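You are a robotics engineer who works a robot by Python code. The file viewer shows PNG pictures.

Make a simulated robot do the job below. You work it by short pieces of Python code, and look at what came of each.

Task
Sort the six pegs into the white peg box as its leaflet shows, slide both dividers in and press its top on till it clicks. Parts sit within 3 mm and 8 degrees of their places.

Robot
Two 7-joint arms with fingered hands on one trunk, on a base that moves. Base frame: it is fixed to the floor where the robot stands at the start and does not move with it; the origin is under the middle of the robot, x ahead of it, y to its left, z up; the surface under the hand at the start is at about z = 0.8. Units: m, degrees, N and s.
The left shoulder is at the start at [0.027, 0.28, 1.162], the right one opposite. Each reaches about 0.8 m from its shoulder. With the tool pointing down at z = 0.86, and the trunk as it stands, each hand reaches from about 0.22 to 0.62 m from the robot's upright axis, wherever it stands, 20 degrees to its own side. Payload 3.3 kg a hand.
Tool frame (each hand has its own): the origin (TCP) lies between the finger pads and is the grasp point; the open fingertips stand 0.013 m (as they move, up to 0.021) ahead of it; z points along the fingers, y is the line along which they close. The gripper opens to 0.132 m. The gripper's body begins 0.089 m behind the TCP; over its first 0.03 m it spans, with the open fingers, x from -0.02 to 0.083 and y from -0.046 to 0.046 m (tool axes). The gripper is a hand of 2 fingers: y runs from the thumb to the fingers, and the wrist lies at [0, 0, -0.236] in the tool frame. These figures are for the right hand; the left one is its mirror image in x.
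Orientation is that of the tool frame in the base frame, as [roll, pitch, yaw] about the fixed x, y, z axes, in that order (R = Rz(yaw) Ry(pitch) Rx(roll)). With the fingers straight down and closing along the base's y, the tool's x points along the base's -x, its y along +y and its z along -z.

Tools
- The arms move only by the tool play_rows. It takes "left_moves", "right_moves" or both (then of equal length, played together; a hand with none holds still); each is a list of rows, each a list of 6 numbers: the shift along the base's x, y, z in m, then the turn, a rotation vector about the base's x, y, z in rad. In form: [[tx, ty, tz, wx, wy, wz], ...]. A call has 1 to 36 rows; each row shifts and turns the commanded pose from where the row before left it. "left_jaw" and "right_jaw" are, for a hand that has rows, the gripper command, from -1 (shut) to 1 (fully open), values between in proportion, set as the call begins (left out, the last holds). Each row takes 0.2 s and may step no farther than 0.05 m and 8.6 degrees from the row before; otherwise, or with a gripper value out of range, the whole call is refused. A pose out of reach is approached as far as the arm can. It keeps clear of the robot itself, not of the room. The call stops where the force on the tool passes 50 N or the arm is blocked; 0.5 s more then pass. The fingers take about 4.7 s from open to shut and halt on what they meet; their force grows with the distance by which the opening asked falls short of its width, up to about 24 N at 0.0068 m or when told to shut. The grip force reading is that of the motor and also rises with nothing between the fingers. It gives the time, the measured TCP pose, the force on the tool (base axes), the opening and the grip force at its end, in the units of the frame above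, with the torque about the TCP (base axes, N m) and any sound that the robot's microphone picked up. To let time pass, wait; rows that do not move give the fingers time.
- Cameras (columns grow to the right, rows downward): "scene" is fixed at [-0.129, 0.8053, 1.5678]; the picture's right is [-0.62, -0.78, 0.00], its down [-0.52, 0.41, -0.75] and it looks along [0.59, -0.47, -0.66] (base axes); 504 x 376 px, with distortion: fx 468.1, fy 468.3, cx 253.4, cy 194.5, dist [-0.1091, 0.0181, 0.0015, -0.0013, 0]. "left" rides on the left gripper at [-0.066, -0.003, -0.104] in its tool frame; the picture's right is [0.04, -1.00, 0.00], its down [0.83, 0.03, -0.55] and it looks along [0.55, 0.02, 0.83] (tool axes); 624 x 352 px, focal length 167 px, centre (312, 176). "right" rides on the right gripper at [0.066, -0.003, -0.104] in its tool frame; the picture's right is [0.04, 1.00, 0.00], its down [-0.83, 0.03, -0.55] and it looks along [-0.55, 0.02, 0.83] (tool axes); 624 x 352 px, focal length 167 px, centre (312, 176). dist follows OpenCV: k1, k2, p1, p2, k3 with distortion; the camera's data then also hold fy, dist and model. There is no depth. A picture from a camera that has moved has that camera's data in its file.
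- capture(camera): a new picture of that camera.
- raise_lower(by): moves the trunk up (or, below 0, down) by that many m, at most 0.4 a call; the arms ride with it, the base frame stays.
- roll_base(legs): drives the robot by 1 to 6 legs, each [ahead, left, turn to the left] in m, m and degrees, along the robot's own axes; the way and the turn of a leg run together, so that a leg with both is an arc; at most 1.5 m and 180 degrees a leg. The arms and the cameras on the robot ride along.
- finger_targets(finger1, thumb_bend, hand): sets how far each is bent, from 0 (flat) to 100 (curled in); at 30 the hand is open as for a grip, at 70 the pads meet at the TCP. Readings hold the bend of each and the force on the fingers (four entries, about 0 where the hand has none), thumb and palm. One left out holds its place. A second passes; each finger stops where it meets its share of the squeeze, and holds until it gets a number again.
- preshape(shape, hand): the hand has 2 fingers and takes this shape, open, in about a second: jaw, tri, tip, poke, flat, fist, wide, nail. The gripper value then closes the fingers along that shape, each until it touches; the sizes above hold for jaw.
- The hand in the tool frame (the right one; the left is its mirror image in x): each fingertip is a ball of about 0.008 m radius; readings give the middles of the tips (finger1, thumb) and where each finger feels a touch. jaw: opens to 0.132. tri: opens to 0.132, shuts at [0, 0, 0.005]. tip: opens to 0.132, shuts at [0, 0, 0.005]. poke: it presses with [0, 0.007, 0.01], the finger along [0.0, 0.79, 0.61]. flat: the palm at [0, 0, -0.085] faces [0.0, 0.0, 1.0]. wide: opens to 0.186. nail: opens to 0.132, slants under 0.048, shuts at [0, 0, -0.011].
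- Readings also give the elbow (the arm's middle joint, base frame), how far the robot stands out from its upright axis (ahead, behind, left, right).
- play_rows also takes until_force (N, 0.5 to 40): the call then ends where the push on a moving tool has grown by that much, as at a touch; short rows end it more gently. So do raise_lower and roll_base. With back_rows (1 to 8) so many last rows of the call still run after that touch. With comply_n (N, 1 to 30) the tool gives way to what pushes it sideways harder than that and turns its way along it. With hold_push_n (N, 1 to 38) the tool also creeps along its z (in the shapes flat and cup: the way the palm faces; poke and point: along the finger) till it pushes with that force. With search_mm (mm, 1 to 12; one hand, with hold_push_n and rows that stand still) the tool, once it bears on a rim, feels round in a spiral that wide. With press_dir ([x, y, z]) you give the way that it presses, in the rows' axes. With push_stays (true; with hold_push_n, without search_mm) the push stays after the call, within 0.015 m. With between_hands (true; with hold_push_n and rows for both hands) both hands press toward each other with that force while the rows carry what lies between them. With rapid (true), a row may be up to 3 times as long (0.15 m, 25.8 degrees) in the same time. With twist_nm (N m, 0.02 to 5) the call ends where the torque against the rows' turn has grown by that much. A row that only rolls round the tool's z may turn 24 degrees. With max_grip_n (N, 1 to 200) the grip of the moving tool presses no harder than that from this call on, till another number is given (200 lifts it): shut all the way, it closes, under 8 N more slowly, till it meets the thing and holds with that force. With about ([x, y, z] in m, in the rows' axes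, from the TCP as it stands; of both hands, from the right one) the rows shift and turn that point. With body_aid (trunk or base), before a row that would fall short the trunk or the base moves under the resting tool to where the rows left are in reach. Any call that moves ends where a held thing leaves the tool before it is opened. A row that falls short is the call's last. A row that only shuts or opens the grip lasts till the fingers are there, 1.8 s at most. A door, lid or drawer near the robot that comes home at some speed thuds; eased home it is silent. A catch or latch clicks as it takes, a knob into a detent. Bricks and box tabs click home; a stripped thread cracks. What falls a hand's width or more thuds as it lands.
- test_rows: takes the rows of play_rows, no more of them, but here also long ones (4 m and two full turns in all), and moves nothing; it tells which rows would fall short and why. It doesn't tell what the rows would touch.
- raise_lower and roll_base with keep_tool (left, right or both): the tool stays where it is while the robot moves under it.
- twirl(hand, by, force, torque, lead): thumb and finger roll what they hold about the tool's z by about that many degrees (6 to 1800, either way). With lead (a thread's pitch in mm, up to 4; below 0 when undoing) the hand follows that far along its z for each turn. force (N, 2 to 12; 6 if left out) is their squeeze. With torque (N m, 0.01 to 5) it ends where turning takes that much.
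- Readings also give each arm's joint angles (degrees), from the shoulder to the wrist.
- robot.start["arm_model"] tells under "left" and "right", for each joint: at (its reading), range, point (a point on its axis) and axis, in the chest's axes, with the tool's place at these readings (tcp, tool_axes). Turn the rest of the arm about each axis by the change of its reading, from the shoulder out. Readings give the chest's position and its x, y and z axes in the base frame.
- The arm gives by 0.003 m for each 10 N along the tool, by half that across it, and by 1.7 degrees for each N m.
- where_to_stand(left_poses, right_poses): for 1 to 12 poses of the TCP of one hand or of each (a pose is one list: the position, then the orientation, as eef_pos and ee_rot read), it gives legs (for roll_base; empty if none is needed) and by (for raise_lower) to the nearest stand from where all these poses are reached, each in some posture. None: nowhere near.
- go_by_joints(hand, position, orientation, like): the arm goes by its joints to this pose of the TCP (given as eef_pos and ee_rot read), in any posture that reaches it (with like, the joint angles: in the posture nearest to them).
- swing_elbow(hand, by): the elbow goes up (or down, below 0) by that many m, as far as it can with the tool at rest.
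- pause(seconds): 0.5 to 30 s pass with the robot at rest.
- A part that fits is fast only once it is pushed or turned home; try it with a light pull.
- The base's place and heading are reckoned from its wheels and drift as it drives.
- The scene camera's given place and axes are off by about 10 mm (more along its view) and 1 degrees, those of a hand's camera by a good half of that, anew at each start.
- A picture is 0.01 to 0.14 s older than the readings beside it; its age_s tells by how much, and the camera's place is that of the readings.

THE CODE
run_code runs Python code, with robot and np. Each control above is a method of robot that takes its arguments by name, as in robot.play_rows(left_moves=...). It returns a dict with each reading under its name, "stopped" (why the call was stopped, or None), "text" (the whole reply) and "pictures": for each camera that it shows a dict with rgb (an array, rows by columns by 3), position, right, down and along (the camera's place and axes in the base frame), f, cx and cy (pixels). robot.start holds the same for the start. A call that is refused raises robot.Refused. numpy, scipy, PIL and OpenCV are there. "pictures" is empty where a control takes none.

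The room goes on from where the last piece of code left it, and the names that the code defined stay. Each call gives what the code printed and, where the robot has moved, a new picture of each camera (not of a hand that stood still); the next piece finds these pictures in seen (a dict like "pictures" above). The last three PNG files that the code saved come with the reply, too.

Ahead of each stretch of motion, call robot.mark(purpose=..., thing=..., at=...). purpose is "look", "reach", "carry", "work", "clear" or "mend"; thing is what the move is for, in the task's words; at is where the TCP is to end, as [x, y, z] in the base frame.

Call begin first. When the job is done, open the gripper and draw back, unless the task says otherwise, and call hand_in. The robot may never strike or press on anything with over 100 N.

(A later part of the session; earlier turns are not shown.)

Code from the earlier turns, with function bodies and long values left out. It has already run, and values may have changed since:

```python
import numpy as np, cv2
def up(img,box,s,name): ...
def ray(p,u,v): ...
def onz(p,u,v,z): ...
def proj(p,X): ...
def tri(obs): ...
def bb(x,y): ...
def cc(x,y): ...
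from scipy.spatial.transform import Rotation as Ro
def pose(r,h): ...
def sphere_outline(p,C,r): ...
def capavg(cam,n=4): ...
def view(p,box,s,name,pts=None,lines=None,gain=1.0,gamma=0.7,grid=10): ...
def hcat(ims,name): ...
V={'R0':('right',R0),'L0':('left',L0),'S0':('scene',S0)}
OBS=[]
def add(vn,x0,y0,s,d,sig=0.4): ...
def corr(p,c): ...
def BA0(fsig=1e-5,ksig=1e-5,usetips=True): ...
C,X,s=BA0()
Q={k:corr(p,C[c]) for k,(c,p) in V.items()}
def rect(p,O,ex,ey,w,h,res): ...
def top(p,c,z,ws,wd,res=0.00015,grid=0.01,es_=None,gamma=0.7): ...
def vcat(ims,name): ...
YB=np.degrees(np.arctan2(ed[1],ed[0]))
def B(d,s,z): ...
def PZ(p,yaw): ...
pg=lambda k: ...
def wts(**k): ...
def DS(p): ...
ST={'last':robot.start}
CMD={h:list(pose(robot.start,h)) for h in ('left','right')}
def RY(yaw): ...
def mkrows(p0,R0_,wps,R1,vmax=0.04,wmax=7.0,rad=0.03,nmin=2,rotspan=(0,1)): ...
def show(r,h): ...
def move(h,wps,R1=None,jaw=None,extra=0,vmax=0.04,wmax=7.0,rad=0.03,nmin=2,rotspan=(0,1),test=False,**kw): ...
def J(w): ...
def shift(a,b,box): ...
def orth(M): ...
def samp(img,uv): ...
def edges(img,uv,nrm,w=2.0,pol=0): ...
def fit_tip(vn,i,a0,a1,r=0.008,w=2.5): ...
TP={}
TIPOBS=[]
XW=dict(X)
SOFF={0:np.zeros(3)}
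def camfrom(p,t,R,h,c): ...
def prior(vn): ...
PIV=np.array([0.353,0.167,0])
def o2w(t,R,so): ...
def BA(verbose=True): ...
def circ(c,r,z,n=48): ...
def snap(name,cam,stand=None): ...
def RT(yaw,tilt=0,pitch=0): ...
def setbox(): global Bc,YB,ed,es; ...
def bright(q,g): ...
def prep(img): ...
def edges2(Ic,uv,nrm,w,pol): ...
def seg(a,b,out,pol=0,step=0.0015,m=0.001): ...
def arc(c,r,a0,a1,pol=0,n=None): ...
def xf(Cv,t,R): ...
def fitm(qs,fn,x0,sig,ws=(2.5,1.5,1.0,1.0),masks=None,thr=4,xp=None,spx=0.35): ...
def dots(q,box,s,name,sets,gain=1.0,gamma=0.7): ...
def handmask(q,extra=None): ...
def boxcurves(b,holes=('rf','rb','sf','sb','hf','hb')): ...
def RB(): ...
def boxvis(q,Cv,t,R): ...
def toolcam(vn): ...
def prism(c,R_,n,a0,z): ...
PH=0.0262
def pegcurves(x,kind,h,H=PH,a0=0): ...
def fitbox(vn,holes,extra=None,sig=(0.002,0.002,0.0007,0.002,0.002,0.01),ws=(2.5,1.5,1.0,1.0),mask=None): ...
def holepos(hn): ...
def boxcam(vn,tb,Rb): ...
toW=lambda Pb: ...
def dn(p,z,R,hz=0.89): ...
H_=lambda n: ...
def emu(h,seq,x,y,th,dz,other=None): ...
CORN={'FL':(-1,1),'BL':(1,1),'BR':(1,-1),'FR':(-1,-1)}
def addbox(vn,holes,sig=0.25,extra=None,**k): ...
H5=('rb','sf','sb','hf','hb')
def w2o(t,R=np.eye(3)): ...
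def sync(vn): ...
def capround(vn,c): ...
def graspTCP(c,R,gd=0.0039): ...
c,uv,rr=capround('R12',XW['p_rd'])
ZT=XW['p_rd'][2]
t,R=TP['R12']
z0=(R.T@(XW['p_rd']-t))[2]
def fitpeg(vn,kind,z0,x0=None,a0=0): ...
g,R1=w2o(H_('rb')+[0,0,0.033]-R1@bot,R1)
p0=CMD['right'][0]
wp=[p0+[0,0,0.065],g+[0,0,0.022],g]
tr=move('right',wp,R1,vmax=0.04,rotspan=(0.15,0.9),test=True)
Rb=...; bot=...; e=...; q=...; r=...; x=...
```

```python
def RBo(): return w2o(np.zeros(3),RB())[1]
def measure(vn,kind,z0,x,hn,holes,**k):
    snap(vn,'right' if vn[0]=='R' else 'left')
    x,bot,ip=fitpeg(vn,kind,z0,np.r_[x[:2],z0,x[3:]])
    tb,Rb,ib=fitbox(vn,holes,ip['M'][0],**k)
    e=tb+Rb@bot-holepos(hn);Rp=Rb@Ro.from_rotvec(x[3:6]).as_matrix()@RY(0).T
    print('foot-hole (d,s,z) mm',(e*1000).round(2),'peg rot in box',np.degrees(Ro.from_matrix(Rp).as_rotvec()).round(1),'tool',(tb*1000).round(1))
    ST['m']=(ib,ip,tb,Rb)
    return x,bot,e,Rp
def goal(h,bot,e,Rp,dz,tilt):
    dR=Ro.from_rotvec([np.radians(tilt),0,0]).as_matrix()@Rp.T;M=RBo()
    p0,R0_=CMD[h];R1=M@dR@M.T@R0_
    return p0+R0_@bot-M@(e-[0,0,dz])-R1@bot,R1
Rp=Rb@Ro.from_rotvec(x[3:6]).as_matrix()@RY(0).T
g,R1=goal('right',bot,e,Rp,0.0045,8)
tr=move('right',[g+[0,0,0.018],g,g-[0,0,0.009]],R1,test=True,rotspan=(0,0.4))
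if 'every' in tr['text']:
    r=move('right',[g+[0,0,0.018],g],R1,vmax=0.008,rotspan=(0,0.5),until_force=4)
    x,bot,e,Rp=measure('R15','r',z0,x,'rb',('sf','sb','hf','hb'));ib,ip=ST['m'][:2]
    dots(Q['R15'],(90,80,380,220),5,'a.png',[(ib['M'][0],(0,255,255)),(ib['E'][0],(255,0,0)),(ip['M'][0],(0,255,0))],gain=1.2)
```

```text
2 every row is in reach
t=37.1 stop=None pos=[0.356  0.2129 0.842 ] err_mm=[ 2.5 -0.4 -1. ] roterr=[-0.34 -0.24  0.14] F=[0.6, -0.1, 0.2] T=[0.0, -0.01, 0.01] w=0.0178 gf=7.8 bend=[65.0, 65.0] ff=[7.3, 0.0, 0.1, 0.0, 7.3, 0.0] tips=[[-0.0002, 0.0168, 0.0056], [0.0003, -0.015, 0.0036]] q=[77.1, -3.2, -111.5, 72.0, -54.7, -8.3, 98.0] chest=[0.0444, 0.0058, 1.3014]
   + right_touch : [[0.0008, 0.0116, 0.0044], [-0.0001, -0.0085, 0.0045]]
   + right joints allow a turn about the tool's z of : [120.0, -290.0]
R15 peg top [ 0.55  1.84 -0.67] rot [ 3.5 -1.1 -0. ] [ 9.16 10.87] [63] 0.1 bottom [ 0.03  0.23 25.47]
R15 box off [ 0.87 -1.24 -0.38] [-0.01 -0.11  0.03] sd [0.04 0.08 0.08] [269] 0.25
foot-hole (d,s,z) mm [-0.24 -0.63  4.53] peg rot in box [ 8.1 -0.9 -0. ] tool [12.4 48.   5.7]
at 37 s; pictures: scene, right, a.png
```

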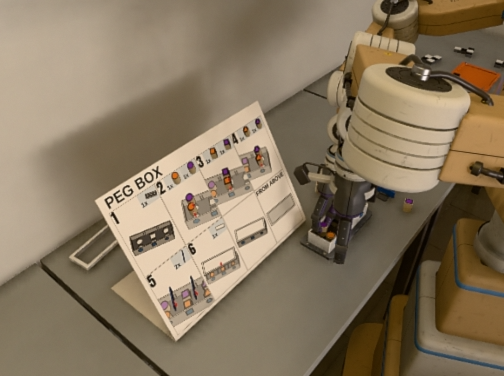

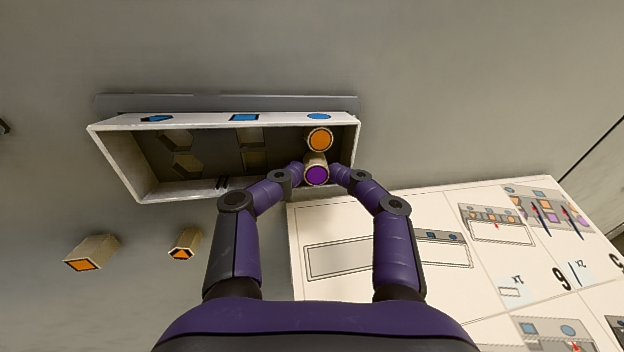

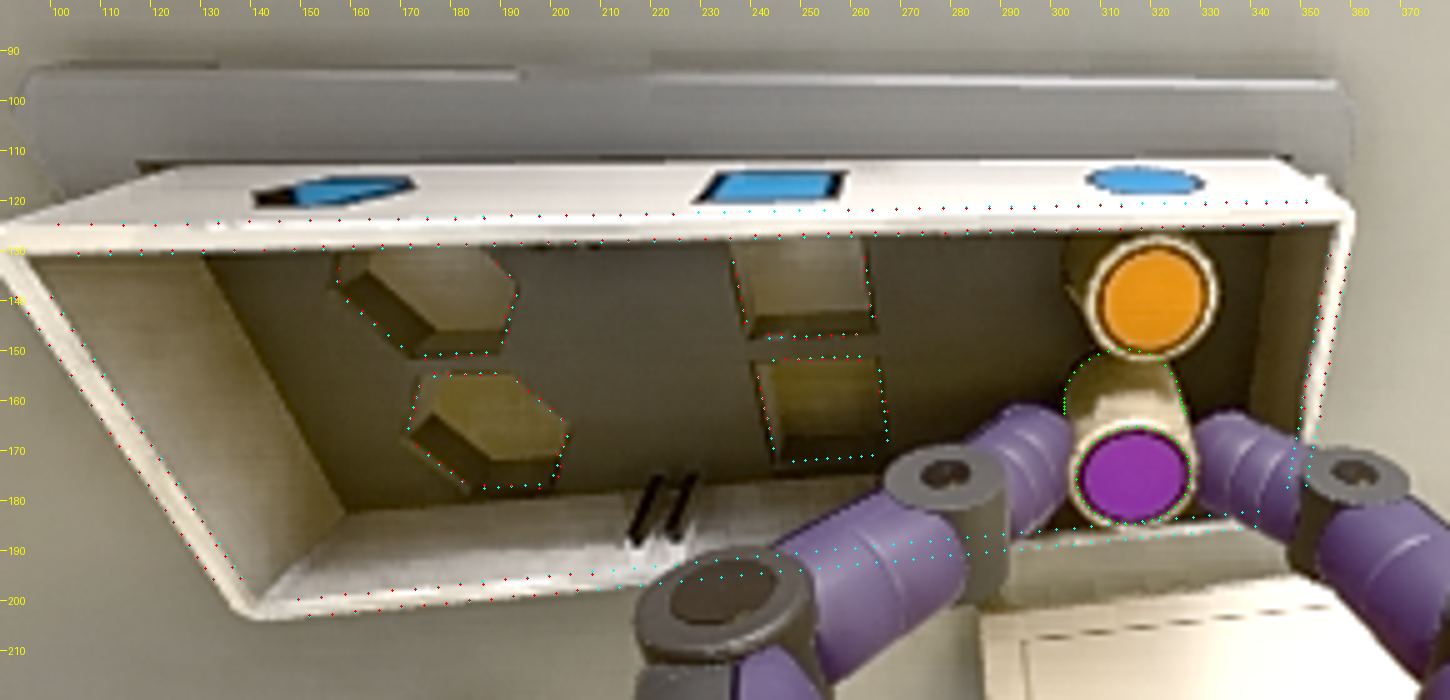

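```python
p0=CMD['right'][0];M=RBo()
r=move('right',[p0+M@[0.0004,0.00065,-0.0025],p0+M@[0.0004,0.0009,-0.008]],vmax=0.003,until_force=6)
x,bot,e,Rp=measure('R16','r',z0,x,'rb',('sf','sb','hf','hb'))
view(Q['R16'],(262,110,362,210),7,'a.png',gain=1.2)
```

```text
t=38.6 stop=None pos=[0.3559 0.2141 0.8345] err_mm=[ 2.2 -0.2 -0.5] roterr=[-0.32 -0.34  0.24] F=[0.1, 0.4, -0.3] T=[0.02, -0.01, 0.02] w=0.0179 gf=8.1 bend=[65.0, 65.0] ff=[7.3, 0.0, 0.0, 0.0, 7.5, 0.1] tips=[[-0.0002, 0.0168, 0.0056], [0.0003, -0.015, 0.0036]] q=[76.1, -3.8, -112.0, 70.1, -53.8, -8.1, 96.9] chest=[0.0444, 0.0058, 1.3014]
   + right_touch : [[0.0001, 0.0127, 0.0038], [-0.0004, -0.0092, 0.0051]]
   + right joints allow a turn about the tool's z of : [130.0, -290.0]
R16 peg top [ 0.56  1.82 -0.67] rot [ 3.2 -3.1 -0. ] [ 9.08 11.  ] [61] 0.1 bottom [-0.83  0.34 25.45]
R16 box off [ 0.48 -0.92 -0.64] [ 0.01 -0.17 -0.03] sd [0.04 0.08 0.08] [266] 0.26
foot-hole (d,s,z) mm [ 1.11  0.76 -2.92] peg rot in box [ 8.4 -2.8 -0.1] tool [12.9 49.3 -1.8]
at 39 s; pictures: scene, right, a.png
```

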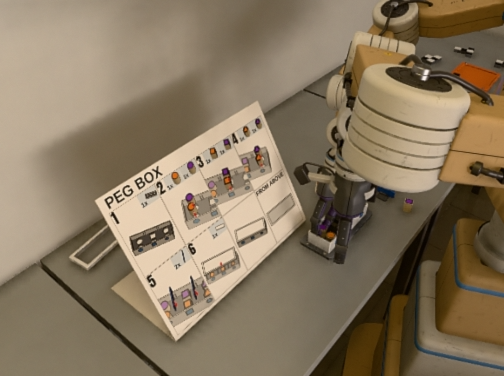

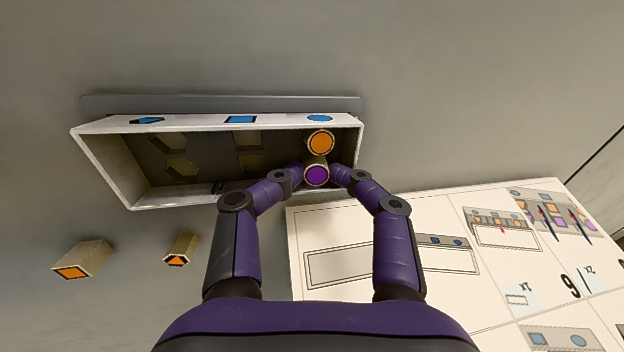

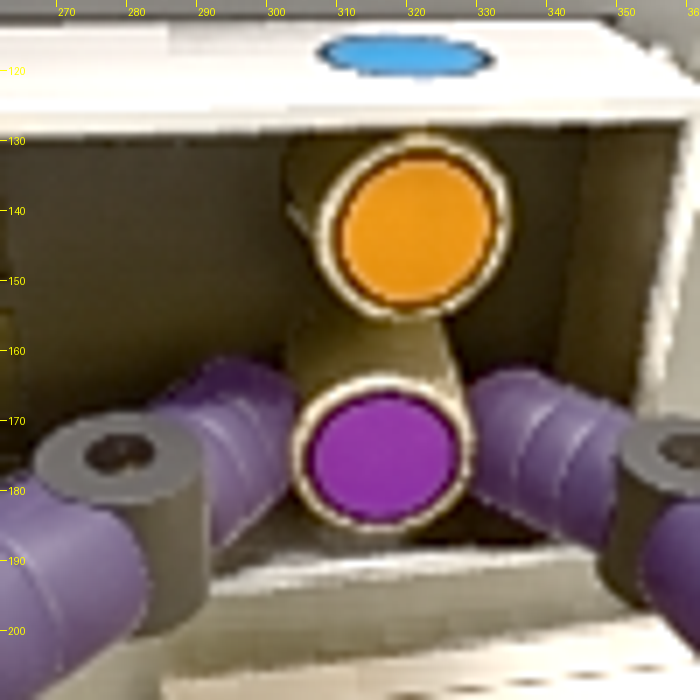

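```python
def release(h,thing,w,up=0.035,R1=None):
    g=CMD[h][0]+[0,0,up]
    robot.mark(purpose='clear',thing=thing,at=g.tolist())
    move(h,[CMD[h][0]],jaw=J(w),nmin=1)
    return move(h,[g],R1,vmax=0.014,rotspan=(0.4,1))
r=release('right','purple round peg',0.025)
snap('R17','right')
tb,Rb,ib=addbox('R17',('sf','sb','hf','hb'));qb=boxcam('R17',tb,Rb)
for hn in ('rf','rb'):
    c0=holepos(hn);c0[2]=-0.006
    xx,sd,inf=fitm(qb,lambda x:arc(x[:3],0.00915,0,351,pol=1),c0,[0.005]*3);print(hn,'free',xx*1000,'at -6:',onz(qb,*proj(qb,xx)[0],-0.006)*1000)
addbox('R14',('sf','sb','hf','hb'));addbox('R15',('sf','sb','hf','hb'))
s=BA(False);setbox();print(C['right'],SOFF)
view(qb,(262,100,362,200),7,'a.png',gain=1.2)
hcat([top(Q['R17'],XW[k],ZT,0.02,0.02,0.0001) for k in ['o_sq','o_hex']],'b.png')
```

```text
t=39.9 stop=None pos=[0.3561 0.2136 0.8346] err_mm=[ 2.4 -0.7 -0.4] roterr=[-0.22 -0.32  0.14] F=[0.2, -1.9, 0.1] T=[0.02, -0.01, 0.0] w=0.0237 gf=0.1 bend=[64.0, 64.0] ff=[1.7, 0.0, 0.0, 0.0, 0.1, 0.0] tips=[[0.0004, 0.0188, 0.0043], [0.0, -0.0185, 0.0053]] q=[76.1, -3.7, -112.0, 70.2, -53.8, -8.1, 96.9] chest=[0.0444, 0.0055, 1.3014]
   + left_mean force : [0.05, 0.06, -0.19]
   + right_mean force : [0.0, -0.93, 0.29]
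   + right_touch : [[0.0001, 0.0305, 0.004], None]
   + right joints allow a turn about the tool's z of : [130.0, -290.0]
t=41.4 stop=None pos=[0.3567 0.2136 0.8694] err_mm=[ 3.  -0.7 -0.6] roterr=[-0.22 -0.32  0.14] F=[0.3, -0.2, 0.7] T=[-0.01, 0.0, -0.03] w=0.0254 gf=0.0 bend=[62.0, 63.0] ff=[0.0, 0.1, 0.0, 0.1, 0.0, 0.0] tips=[[0.0008, 0.0214, 0.0048], [0.0002, -0.0215, 0.0057]] q=[80.1, -2.0, -108.4, 75.9, -58.4, -8.0, 100.4] chest=[0.0445, 0.0057, 1.3014]
   + right joints allow a turn about the tool's z of : [90.0, -300.0]
R17 box off [ 1.06 -1.18 -0.84] [ 0.02 -0.13 -0.01] sd [0.04 0.08 0.08] [308] 0.19
rf free [-12.6683  54.3424  -5.5593] at -6: [-12.5316  54.4368  -6.    ]
rb free [13.0773 54.4117 -6.1174] at -6: [13.0209 54.3866 -6.    ]
R14 box off [ 0.06 -0.73 -1.03] [ 0.05 -0.08  0.16] sd [0.04 0.08 0.09] [301] 0.19
R15 box off [ 0.87 -1.23 -0.37] [-0.01 -0.11  0.03] sd [0.04 0.08 0.08] [273] 0.25
[0.3521 0.1665 0.8366] 11.853203392021506
[-0.0005 -0.0005 -0.0114  0.0097 -0.0074  0.0041] {0: array([0., 0., 0.]), 1: array([-0.0002,  0.0029,  0.0092])}
at 41 s; pictures: scene, right, a.png, b.png
```

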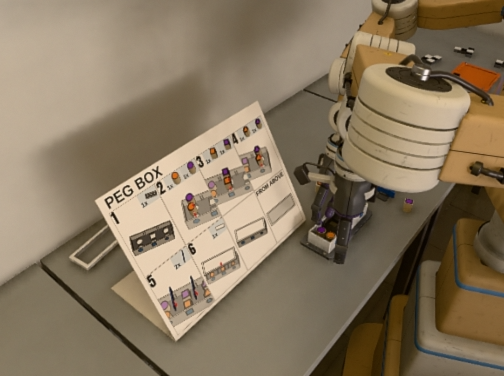

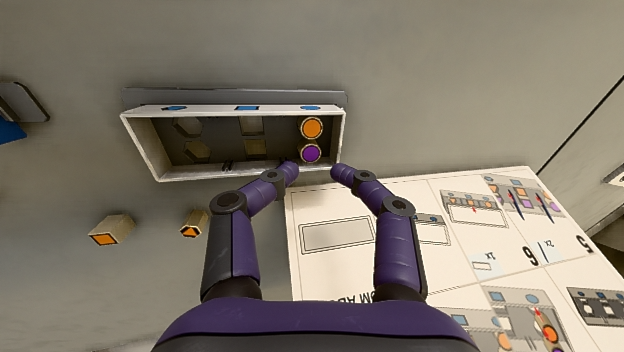

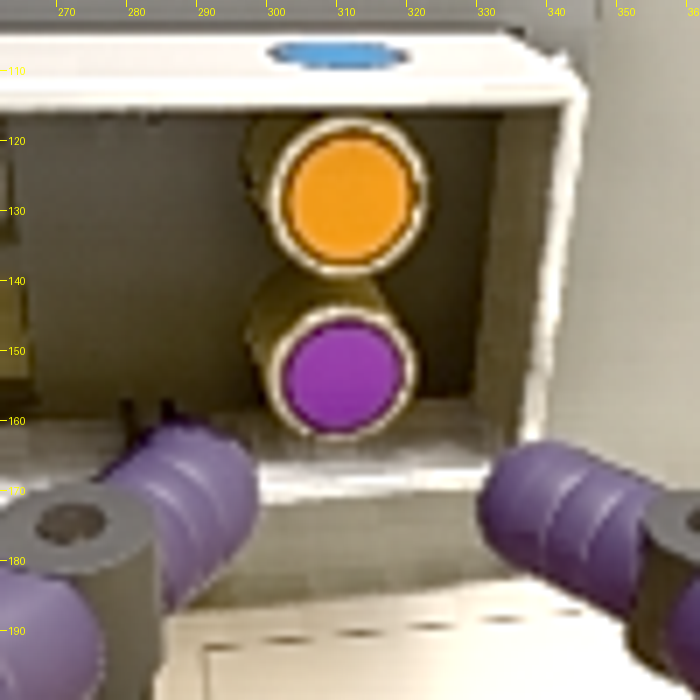

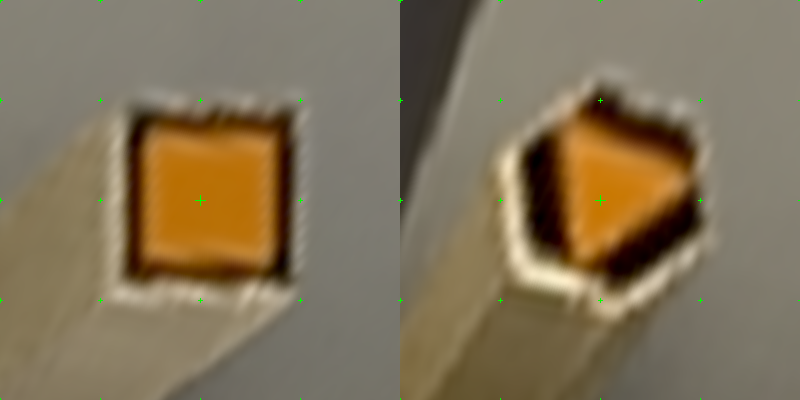

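```python
def polyc(n,ap,z,pol=0,sides=None,a0=0,m=0.15,k=10):
    Cs=[]
    for i in (range(n) if sides is None else sides):
        a=np.radians(a0+360/n*i);o=np.array([np.cos(a),np.sin(a),0]);t=np.array([-o[1],o[0],0]);u=np.linspace(-1+2*m,1-2*m,k)[:,None]*ap*np.tan(np.pi/n)
        Cs.append(np.c_[o*ap+u*t+[0,0,z],np.tile(t,(k,1)),np.tile(o,(k,1)),np.full(k,pol)])
    return np.vstack(Cs)
def pegcurves(x,kind,h,H=PH):
    sg=-1 if h=='left' else 1;a=180 if sg<0 else 0
    if kind=='r':
        Cs=[arc([0,0,0],x[6],0,351,pol=1),arc([0,0,H],x[7],a-75,a+75)]
        for s_ in (1,-1): Cs.append(seg([sg*0.0016,s_*x[7]*0.988,0.018],[sg*0.0016,s_*x[7]*0.988,0.026],[0,s_,0]))
    elif kind=='s':
        Cs=[polyc(4,x[6],0,1),polyc(4,x[7],H,0,[0],a)]
        for s_ in (1,-1): Cs.append(seg([sg*x[7],s_*x[7],0.006],[sg*x[7],s_*x[7],0.025],[0,s_,0]))
    else:
        Cs=[polyc(6,x[6],0,1,k=7),polyc(6,x[7],H,0,[-1,0,1],a,k=7)]
        for s_ in (1,-1): Cs.append(seg([0,s_*x[7]*1.1547,0.019],[0,s_*x[7]*1.1547,0.025],[0,s_,0]))
    return xf(np.vstack(Cs),x[:3],Ro.from_rotvec(x[3:6]).as_matrix())
def cappoly(q,c,n,yaw,zs=1e-5,ap=None,aps=0.0005):
    ap=ap or {4:0.00825,6:0.0089}[n]
    fn=lambda x:xf(polyc(n,x[4],0,1),x[:3],Ro.from_rotvec([0,0,x[3]]).as_matrix())
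    x,sd,inf=fitm(q,fn,np.r_[c,np.radians(yaw),ap],[0.003,0.003,zs,0.15,aps])
    print('cap',x[:3],'yaw',np.degrees(x[3]).round(1),'+-',np.degrees(sd[3]).round(1),'ap',round(x[4]*1000,2),inf['n'],round(inf['med'],2))
    return x[:3],np.degrees(x[3]),proj(q,x[:3])[0],inf
for vn in ['R14','R15','R17']:
    for k,n,y in [('o_sq',4,YB-1),('o_hex',6,YB+39)]:
        c,yaw,uv,_=cappoly(Q[vn],XW[k],n,y);OBS.append((vn,k,*uv,0.3))
s=BA(False);setbox();ZT=XW['o_sq'][2];sync('R17')
R1=RY(YB-1);g,R1=w2o(graspTCP(XW['o_sq'],R1,0.005),R1)
robot.mark(purpose='reach',thing='orange square peg',at=g.tolist())
r=move('right',[g+[0,0,0.058],g+[0,0,0.025]],R1,jaw=J(0.030),vmax=0.04)
q=snap('R18','right');c,yaw,uv,inf=cappoly(q,XW['o_sq'],4,YB-1)
dots(q,(272,126,352,206),8,'a.png',[(inf['M'][0],(0,255,255))])
```

```text
cap [0.4846 0.0253 0.827 ] yaw 10.7 +- 1.2 ap 8.47 [40] 0.08
cap [0.4735 0.1047 0.827 ] yaw 47.1 +- 1.6 ap 8.78 [60] 0.09
cap [0.4846 0.0252 0.827 ] yaw 11.3 +- 1.0 ap 8.44 [40] 0.09
cap [0.4735 0.1046 0.827 ] yaw 48.5 +- 1.5 ap 8.87 [60] 0.09
cap [0.4845 0.0255 0.827 ] yaw 10.5 +- 1.1 ap 8.41 [40] 0.07
cap [0.4735 0.1047 0.827 ] yaw 48.9 +- 1.6 ap 8.77 [60] 0.1
[0.3521 0.1665 0.8366] 11.859661725720262
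t=44.6 stop=None pos=[0.4814 0.0228 0.8507] err_mm=[-1.2  0.9 -1.5] roterr=[ 0.06  0.21 -0.22] F=[0.2, -0.2, -0.6] T=[-0.01, 0.0, 0.01] w=0.0305 gf=0.1 bend=[61.0, 61.0] ff=[0.0, 0.0, 0.0, 0.0, 0.0, 0.0] tips=[[0.0006, 0.0224, 0.005], [-0.0004, -0.0244, 0.0053]] q=[83.6, 26.8, -115.7, 91.6, -61.1, -6.8, 88.9] chest=[0.0454, 0.0055, 1.3017]
   + right joints allow a turn about the tool's z of : [90.0, -270.0]
cap [0.4831 0.0261 0.8274] yaw 11.0 +- 0.9 ap 8.32 [40] 0.09
at 45 s; pictures: scene, right, a.png
```

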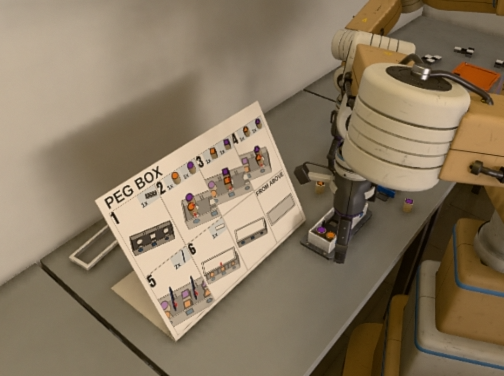

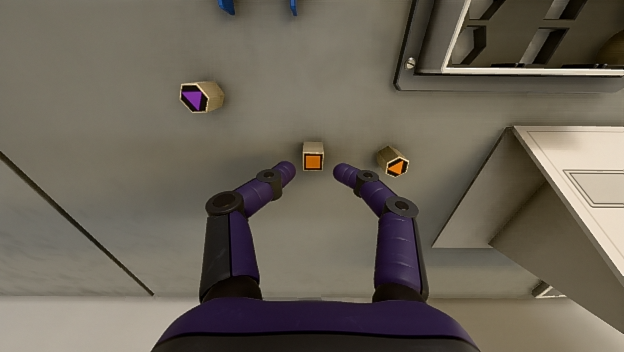

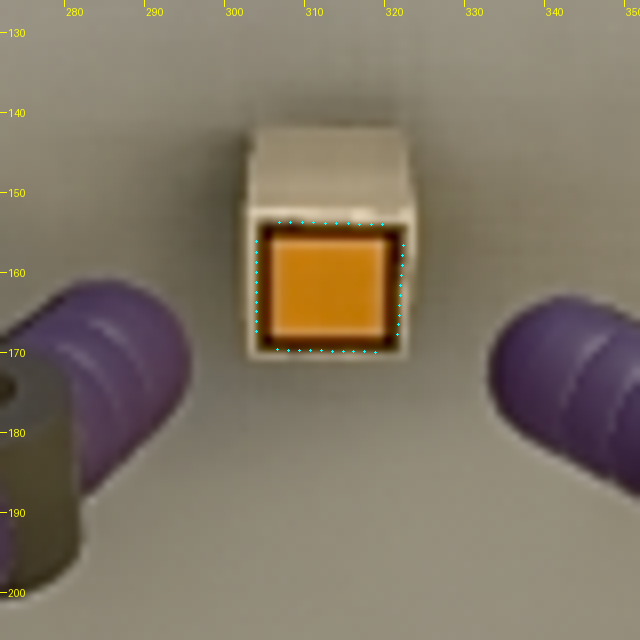

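```python
OBS.append(('R18','o_sq',*uv,0.2))
for k,n,y in [('p_hex',6,YB),('o_hex',6,YB+37)]:
    c,yw,uv,_=cappoly(Q['R18'],XW[k],n,y);OBS.append(('R18',k,*uv,0.25))
s=BA(False);setbox();ZT=XW['o_sq'][2];sync('R18');print(ZT,C['right'],SOFF)
def pick(key,kind,R1,gd,vn,x0,yoff=0.0008,grip=8):
    g=graspTCP(XW[key],R1,gd)-R1@[0,yoff,0];zt=(R1.T@(XW[key]-g))[2]
    g,R1=w2o(g,R1)
    move('right',[g+[0,0,0.012],g],R1,vmax=0.012,rotspan=(0,0.6))
    r=move('right',[g],jaw=-1,nmin=1,max_grip_n=grip)
    snap(vn,'right');t,R=TP[vn];zr=(R.T@(XW[key]-t))[2];z0=(zt+zr)/2;print('z0',zt,zr)
    x,bot,ip=fitpeg(vn,kind,z0,np.r_[x0[:2],z0,x0[3:]])
    dots(Q[vn],(272,126,352,206),8,'c.png',[(ip['M'][0],(0,255,255))])
    assert r['right_grip_width']>0.011 and min(r['right_finger forces'][0],r['right_finger forces'][4])>0.4*grip
    return z0,x,bot
def carry(thing,hn,x,bot,tilt=0,hz=0.033):
    Rp=Ro.from_rotvec([np.radians(tilt),0,0]).as_matrix()@RY(0)
    R1=RB()@Rp@Ro.from_rotvec(x[3:6]*[1,0,1]).as_matrix().T
    g,R1=w2o(H_(hn)+[0,0,hz]-R1@bot,R1)
    robot.mark(purpose='carry',thing=thing,at=(g-[0,0,hz+0.004]).tolist())
    p0=CMD['right'][0];wp=[p0+[0,0,0.06],g+[0,0,0.02],g]
    tr=move('right',wp,R1,vmax=0.035,rotspan=(0.15,0.9),test=True)
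    assert 'every' in tr['text']
    return move('right',wp,R1,vmax=0.035,rotspan=(0.15,0.9),rad=0.025)
def shot(vn,box=(180,80,450,220),s=5,name='a.png'):
    ib,ip=ST['m'][:2];dots(Q[vn],box,s,name,[(ib['M'][0],(0,255,255)),(ib['E'][0],(255,0,0)),(ip['M'][0],(0,255,0))],gain=1.2)
z0,x,bot=pick('o_sq','s',RY(11.0),0.005,'R19',np.array([0,0.001,0,0,0,0,0.0084,0.0096]))
carry('orange square peg','sf',x,bot)
x,bot,e,Rp=measure('R20','s',z0,x,'sf',('sf','sb','hf','hb'));shot('R20')
```

```text
cap [ 0.45   -0.0729  0.8274] yaw 14.1 +- 1.0 ap 8.9 [60] 0.18
cap [0.4718 0.105  0.8275] yaw 47.6 +- 1.2 ap 8.81 [60] 0.1
[0.3521 0.1665 0.8366] 11.85418692685589
0.8272982382783253 [-0.0005 -0.0004 -0.0114  0.0107 -0.0073  0.0047] {0: array([0., 0., 0.]), 1: array([-0.0001,  0.0029,  0.0096])}
t=45.8 stop=None pos=[0.483  0.0214 0.8258] err_mm=[ 0.4  0.3 -1.3] roterr=[-0.16 -0.23  0.05] F=[-0.7, 0.8, -0.1] T=[-0.01, 0.0, -0.03] w=0.0305 gf=0.0 bend=[61.0, 61.0] ff=[0.0, 0.0, 0.0, 0.0, 0.0, 0.0] tips=[[0.0006, 0.0224, 0.005], [-0.0004, -0.0244, 0.0053]] q=[81.2, 24.9, -118.7, 87.5, -57.2, -7.2, 86.8] chest=[0.0452, 0.0046, 1.302]
   + right joints allow a turn about the tool's z of : [100.0, -270.0]
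t=47.0 stop=None pos=[0.4831 0.0213 0.8259] err_mm=[ 0.5  0.2 -1.2] roterr=[-0.06 -0.21  0.05] F=[-0.5, 1.3, -0.2] T=[-0.02, -0.01, 0.02] w=0.0159 gf=7.8 bend=[66.0, 65.0] ff=[6.1, 0.1, 0.0, 0.1, 6.1, 0.1] tips=[[-0.0001, 0.0143, 0.0049], [-0.0006, -0.0156, 0.0041]] q=[81.2, 24.9, -118.6, 87.6, -57.2, -7.3, 86.8] chest=[0.0453, 0.0045, 1.302]
   + left_mean force : [0.12, -0.3, 0.01]
   + right_mean force : [-0.15, -0.16, 0.08]
   + right_touch : [[0.0001, 0.0096, 0.0047], [0.0, -0.0084, 0.0034]]
   + right joints allow a turn about the tool's z of : [100.0, -270.0]
z0 -0.00019999999999997792 -0.0013022518471891692
R19 peg top [ 0.31  0.27 -0.75] rot [-0.4 -0.1  0.3] [8.44 9.62] [74] 0.1 bottom [ 0.28  0.44 25.45]
12 every row is in reach
t=50.5 stop=None pos=[0.3417 0.1594 0.8715] err_mm=[ 1.1 -1.7  0.2] roterr=[ 0.22 -0.16 -0.2 ] F=[-0.8, 0.2, 0.6] T=[-0.01, -0.04, -0.01] w=0.0158 gf=7.9 bend=[66.0, 65.0] ff=[6.8, 0.0, 0.0, 0.0, 6.7, 0.0] tips=[[-0.0001, 0.0143, 0.0049], [0.0003, -0.0143, 0.0046]] q=[82.2, -5.7, -110.4, 79.6, -69.5, -4.9, 109.1] chest=[0.0431, 0.006, 1.3035]
   + right_touch : [[0.0001, 0.0096, 0.0051], [-0.0001, -0.0092, 0.0047]]
   + right joints allow a turn about the tool's z of : [70.0, -150.0]
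R20 peg top [ 0.13  0.17 -0.75] rot [-1.6  0.7  0.2] [8.75 9.69] [71] 0.12 bottom [ 0.44  0.91 25.43]
R20 box off [-0.06 -0.55 -1.32] [-0.   -0.04  0.01] sd [0.06 0.1  0.09] [189] 0.18
foot-hole (d,s,z) mm [ 0.52 -0.83 34.13] peg rot in box [ 1.4  0.5 -0.1] tool [-11.3  -1.6  35.8]
at 50 s; pictures: scene, right, c.png, a.png
```

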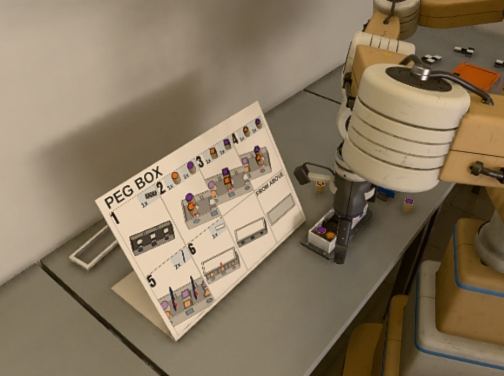

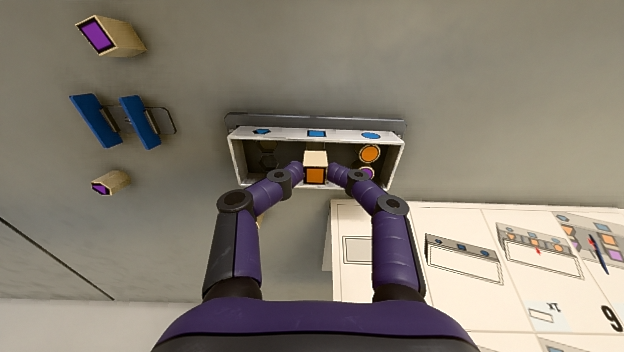

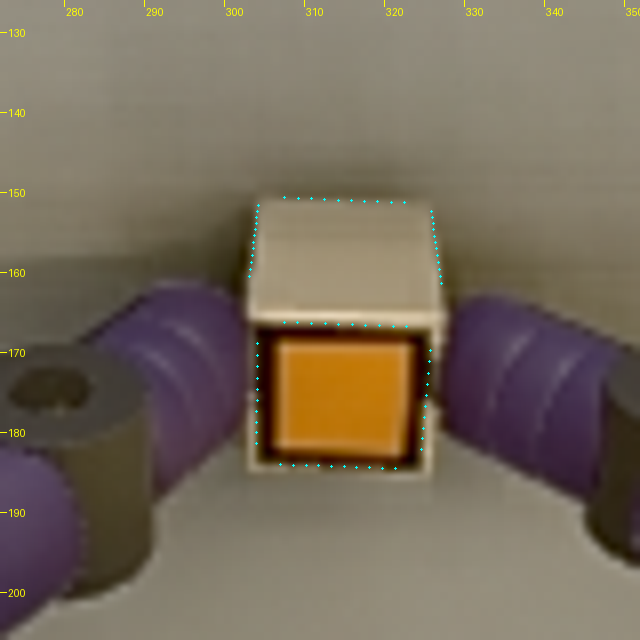

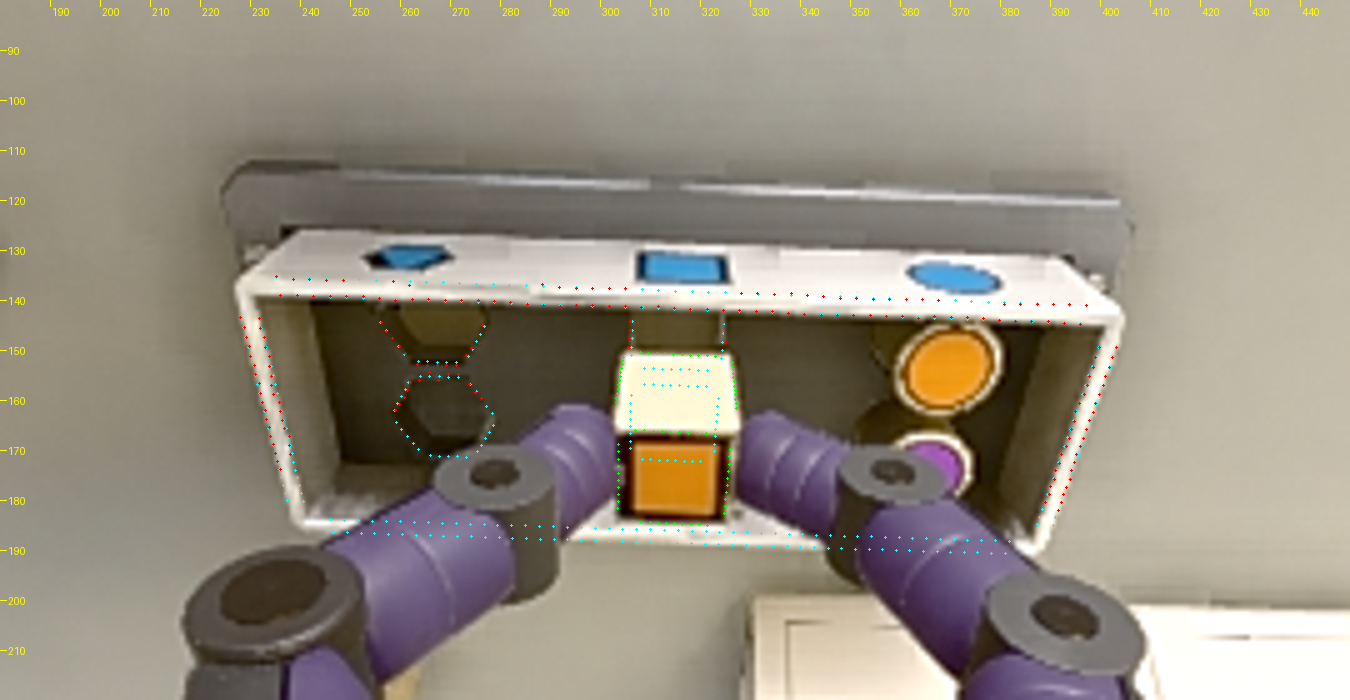

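```python
def lower(e,dz,vmax,uf,R1=None,bot=None):
    p0,R0_=CMD['right'];g=p0-RBo()@(e-[0,0,dz])
    if R1 is not None: g=g+R0_@bot-R1@bot
    return move('right',[g+[0,0,0.68*(p0[2]-g[2])],g],R1,vmax=vmax,until_force=uf,rotspan=(0,0.5))
def foot(bot,hn): tb,Rb=ST['m'][2:];e=tb+Rb@bot-holepos(hn);print('foot (kept in-hand pose)',(e*1000).round(2));return e
bot0=(bot*2+np.array([0.00028,0.00044,0.02545]))/3
r=lower(foot(bot0,'sf'),0.0045,0.008,4)
x,bot,e,Rp=measure('R21','s',z0,x,'sf',('hf','hb'));shot('R21');e=foot(bot0,'sf')
if r['stopped'] is None and np.abs(e[:2]).max()<0.0012:
    r=lower(e,-0.0055,0.003,5)
    x,bot,e,Rp=measure('R22','s',z0,x,'sf',('hf','hb'));shot('R22',name='b.png');e=foot(bot0,'sf')
```

```text
foot (kept in-hand pose) [ 0.57 -0.99 34.13]
t=52.2 stop=None pos=[0.3416 0.1598 0.8416] err_mm=[ 1.8 -2.1 -0.1] roterr=[ 0.01 -0.1  -0.1 ] F=[0.6, -0.8, -0.4] T=[-0.03, 0.03, 0.02] w=0.0158 gf=8.1 bend=[66.0, 65.0] ff=[6.7, 0.0, 0.0, 0.0, 6.7, 0.0] tips=[[-0.0001, 0.0143, 0.0049], [0.0003, -0.0143, 0.0046]] q=[78.3, -7.3, -113.0, 73.9, -66.6, -5.9, 105.6] chest=[0.0431, 0.006, 1.3035]
   + right_touch : [[-0.0003, 0.0102, 0.0049], [-0.0001, -0.0092, 0.0042]]
   + right joints allow a turn about the tool's z of : [80.0, -120.0]
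R21 peg top [ 0.39  0.19 -0.75] rot [-2.4  2.9 -0.4] [8.68 9.41] [66] 0.14 bottom [ 1.72  1.26 25.4 ]
R21 box off [ 0.31 -0.85 -0.77] [-0.02 -0.09  0.01] sd [0.06 0.11 0.08] [164] 0.18
foot-hole (d,s,z) mm [-1.12  0.39  4.35] peg rot in box [1.9 2.8 0.6] tool [-11.6  -0.7   6. ]
foot (kept in-hand pose) [ 0.21 -0.12  4.32]
t=53.6 stop=None pos=[0.3406 0.1608 0.8318] err_mm=[ 1.  -1.2 -0. ] roterr=[ 0.01 -0.1  -0.1 ] F=[-0.4, 0.3, 0.3] T=[0.0, 0.01, 0.0] w=0.0158 gf=8.2 bend=[66.0, 65.0] ff=[6.7, 0.0, 0.1, 0.0, 6.9, 0.0] tips=[[-0.0001, 0.0143, 0.0049], [0.0003, -0.0143, 0.0046]] q=[78.2, -8.2, -115.5, 72.7, -64.2, -5.0, 105.7] chest=[0.0437, 0.0063, 1.3018]
   + right_touch : [[-0.0004, 0.0097, 0.0046], [0.0002, -0.0092, 0.0037]]
   + right joints allow a turn about the tool's z of : [80.0, -110.0]
R22 peg top [ 0.23  0.01 -0.76] rot [-1.2  5.   0.8] [ 8.8  10.13] [55] 0.17 bottom [ 2.52  0.56 25.33]
R22 box off [-0.02 -0.24 -1.1 ] [-0.01 -0.09  0.02] sd [0.06 0.12 0.07] [148] 0.17
foot-hole (d,s,z) mm [-2.45  0.25 -5.15] peg rot in box [ 0.8  4.9 -0.5] tool [-12.1  -0.1  -3.5]
foot (kept in-hand pose) [-0.31  0.45 -5.26]
at 54 s; pictures: scene, right, a.png, b.png
```

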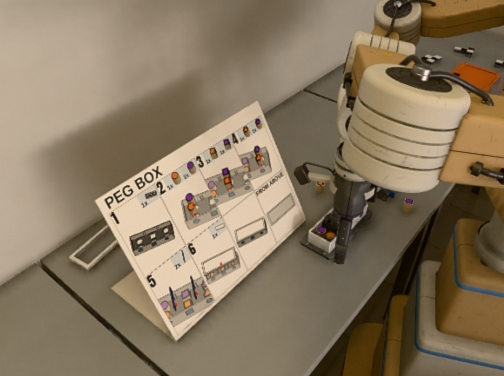

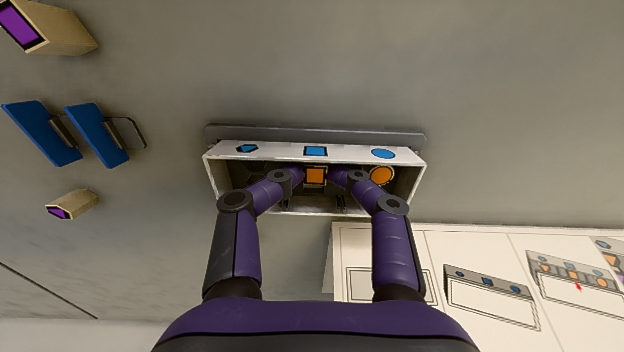

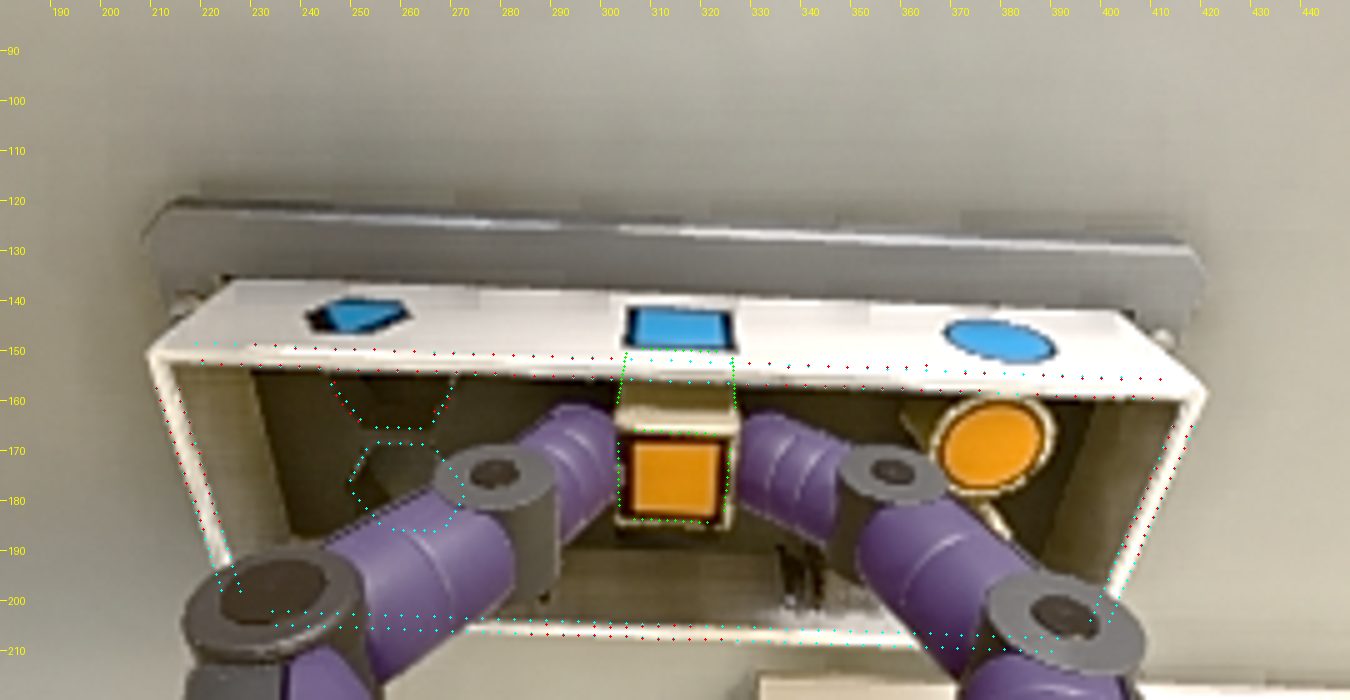

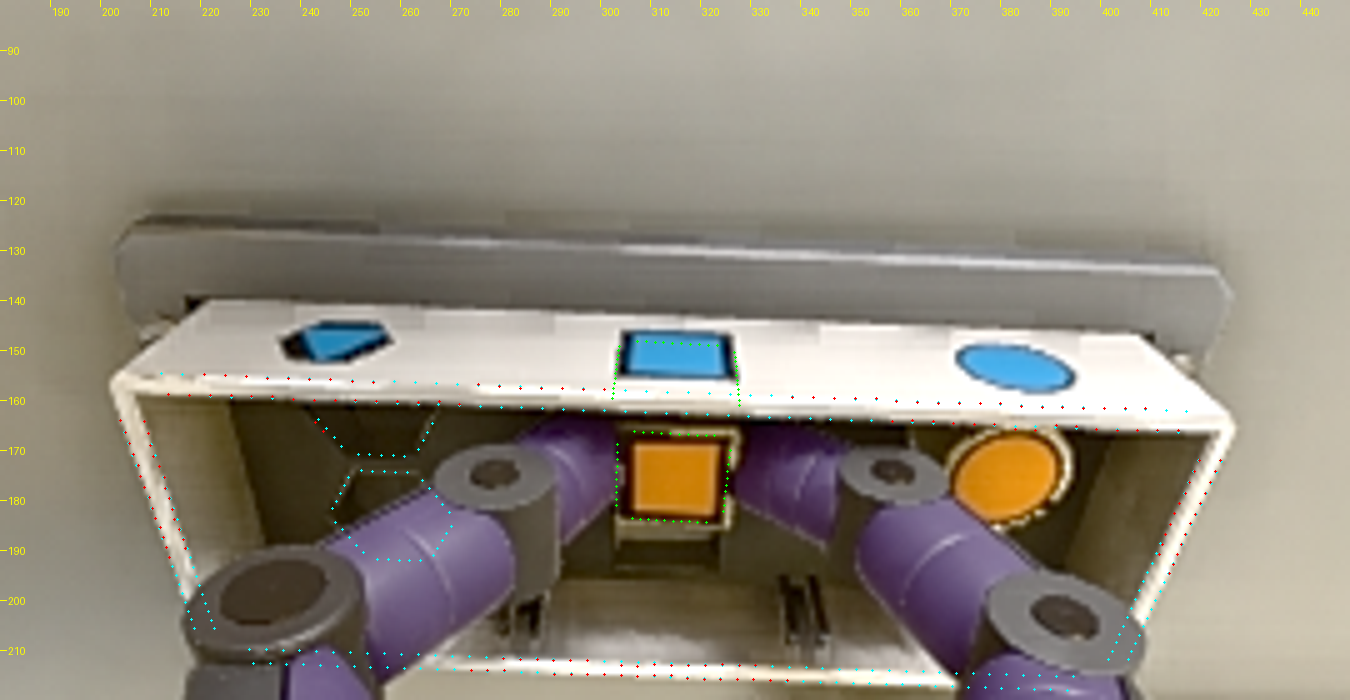

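```python
addbox('R20',('hf','hb'),extra=ST['m'][1]['M'][0])
c,yaw,uv,_=cappoly(Q['R20'],XW['p_sq'],4,YB+21);OBS.append(('R20','p_sq',*uv,0.4))
c2,yaw2,_,_=cappoly(Q['L4'],XW['p_sq'],4,YB+21)
s=BA(False);setbox();ZT=XW['p_sq'][2];sync('R22')
R1=RY(yaw);g,R1=w2o(graspTCP(XW['p_sq'],R1,0.005),R1)
p0=CMD['right'][0];wp=[p0+[0,0,0.05],g+[0,0,0.055],g+[0,0,0.025]]
tr=move('right',wp+[g],R1,test=True,rotspan=(0.15,0.8));assert 'every' in tr['text']
robot.mark(purpose='clear',thing='orange square peg',at=(p0+[0,0,0.04]).tolist())
move('right',[p0],jaw=J(0.025),nmin=1)
r=move('right',[p0+[0,0,0.03]],vmax=0.016)
robot.mark(purpose='reach',thing='purple square peg',at=g.tolist())
r=move('right',wp,R1,jaw=J(0.030),vmax=0.035,rotspan=(0.05,0.85))
q=snap('R23','right');c,yaw,uv,inf=cappoly(q,XW['p_sq'],4,yaw)
dots(q,(272,126,352,206),8,'a.png',[(inf['M'][0],(0,255,255))])
```

```text
R20 box off [-0.06 -0.53 -1.34] [-0.01 -0.04 -0.  ] sd [0.06 0.1  0.09] [182] 0.18
cap [ 0.2902 -0.0147  0.8273] yaw 29.9 +- 0.5 ap 8.41 [40] 0.1
cap [ 0.2897 -0.0148  0.8273] yaw 29.0 +- 1.0 ap 8.34 [40] 0.09
[0.352  0.1665 0.8364] 11.846525544969131
11 every row is in reach
t=54.6 stop=None pos=[0.3406 0.1607 0.8318] err_mm=[ 0.3 -0.1 -0.1] roterr=[-0.04  0.11 -0.12] F=[-0.2, 0.2, -0.4] T=[-0.01, 0.03, 0.03] w=0.0243 gf=0.1 bend=[63.0, 62.0] ff=[0.1, 0.0, 0.1, 0.0, 0.0, 0.1] tips=[[-0.0001, 0.0193, 0.0048], [0.0003, -0.02, 0.0034]] q=[78.2, -8.2, -115.5, 72.8, -64.2, -5.0, 105.7] chest=[0.0437, 0.0063, 1.3018]
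   + left_mean force : [-0.13, 0.05, -0.16]
   + right_mean force : [-0.04, -0.01, 0.12]
   + right joints allow a turn about the tool's z of : [80.0, -110.0]
t=55.8 stop=None pos=[0.3414 0.16   0.8616] err_mm=[ 1.1 -0.8 -0.3] roterr=[-0.04  0.11 -0.12] F=[0.0, -0.5, 0.1] T=[0.0, 0.0, 0.01] w=0.0252 gf=0.1 bend=[63.0, 62.0] ff=[0.0, 0.2, 0.1, 0.0, 0.1, 0.0] tips=[[-0.0001, 0.0193, 0.0048], [0.0001, -0.0205, 0.0038]] q=[81.7, -6.7, -112.1, 77.9, -67.9, -4.4, 108.6] chest=[0.0437, 0.0063, 1.3018]
   + right joints allow a turn about the tool's z of : [70.0, -140.0]
t=58.9 stop=None pos=[ 0.2875 -0.016   0.852 ] err_mm=[-1.1  1.3 -0. ] roterr=[-0.05  0.09 -0.03] F=[0.3, -0.1, -0.3] T=[0.02, -0.01, -0.03] w=0.0311 gf=0.1 bend=[61.0, 60.0] ff=[0.0, 0.1, 0.0, 0.1, 0.0, 0.0] tips=[[0.0003, 0.0225, 0.0046], [-0.0002, -0.0238, 0.0036]] q=[79.0, 10.4, -121.5, 125.8, -68.2, -28.4, 118.3] chest=[0.0441, 0.0061, 1.3025]
   + right joints allow a turn about the tool's z of : [50.0, -290.0]
cap [ 0.2897 -0.0153  0.8272] yaw 29.3 +- 0.9 ap 8.51 [40] 0.09
at 59 s; pictures: scene, right, a.png
```

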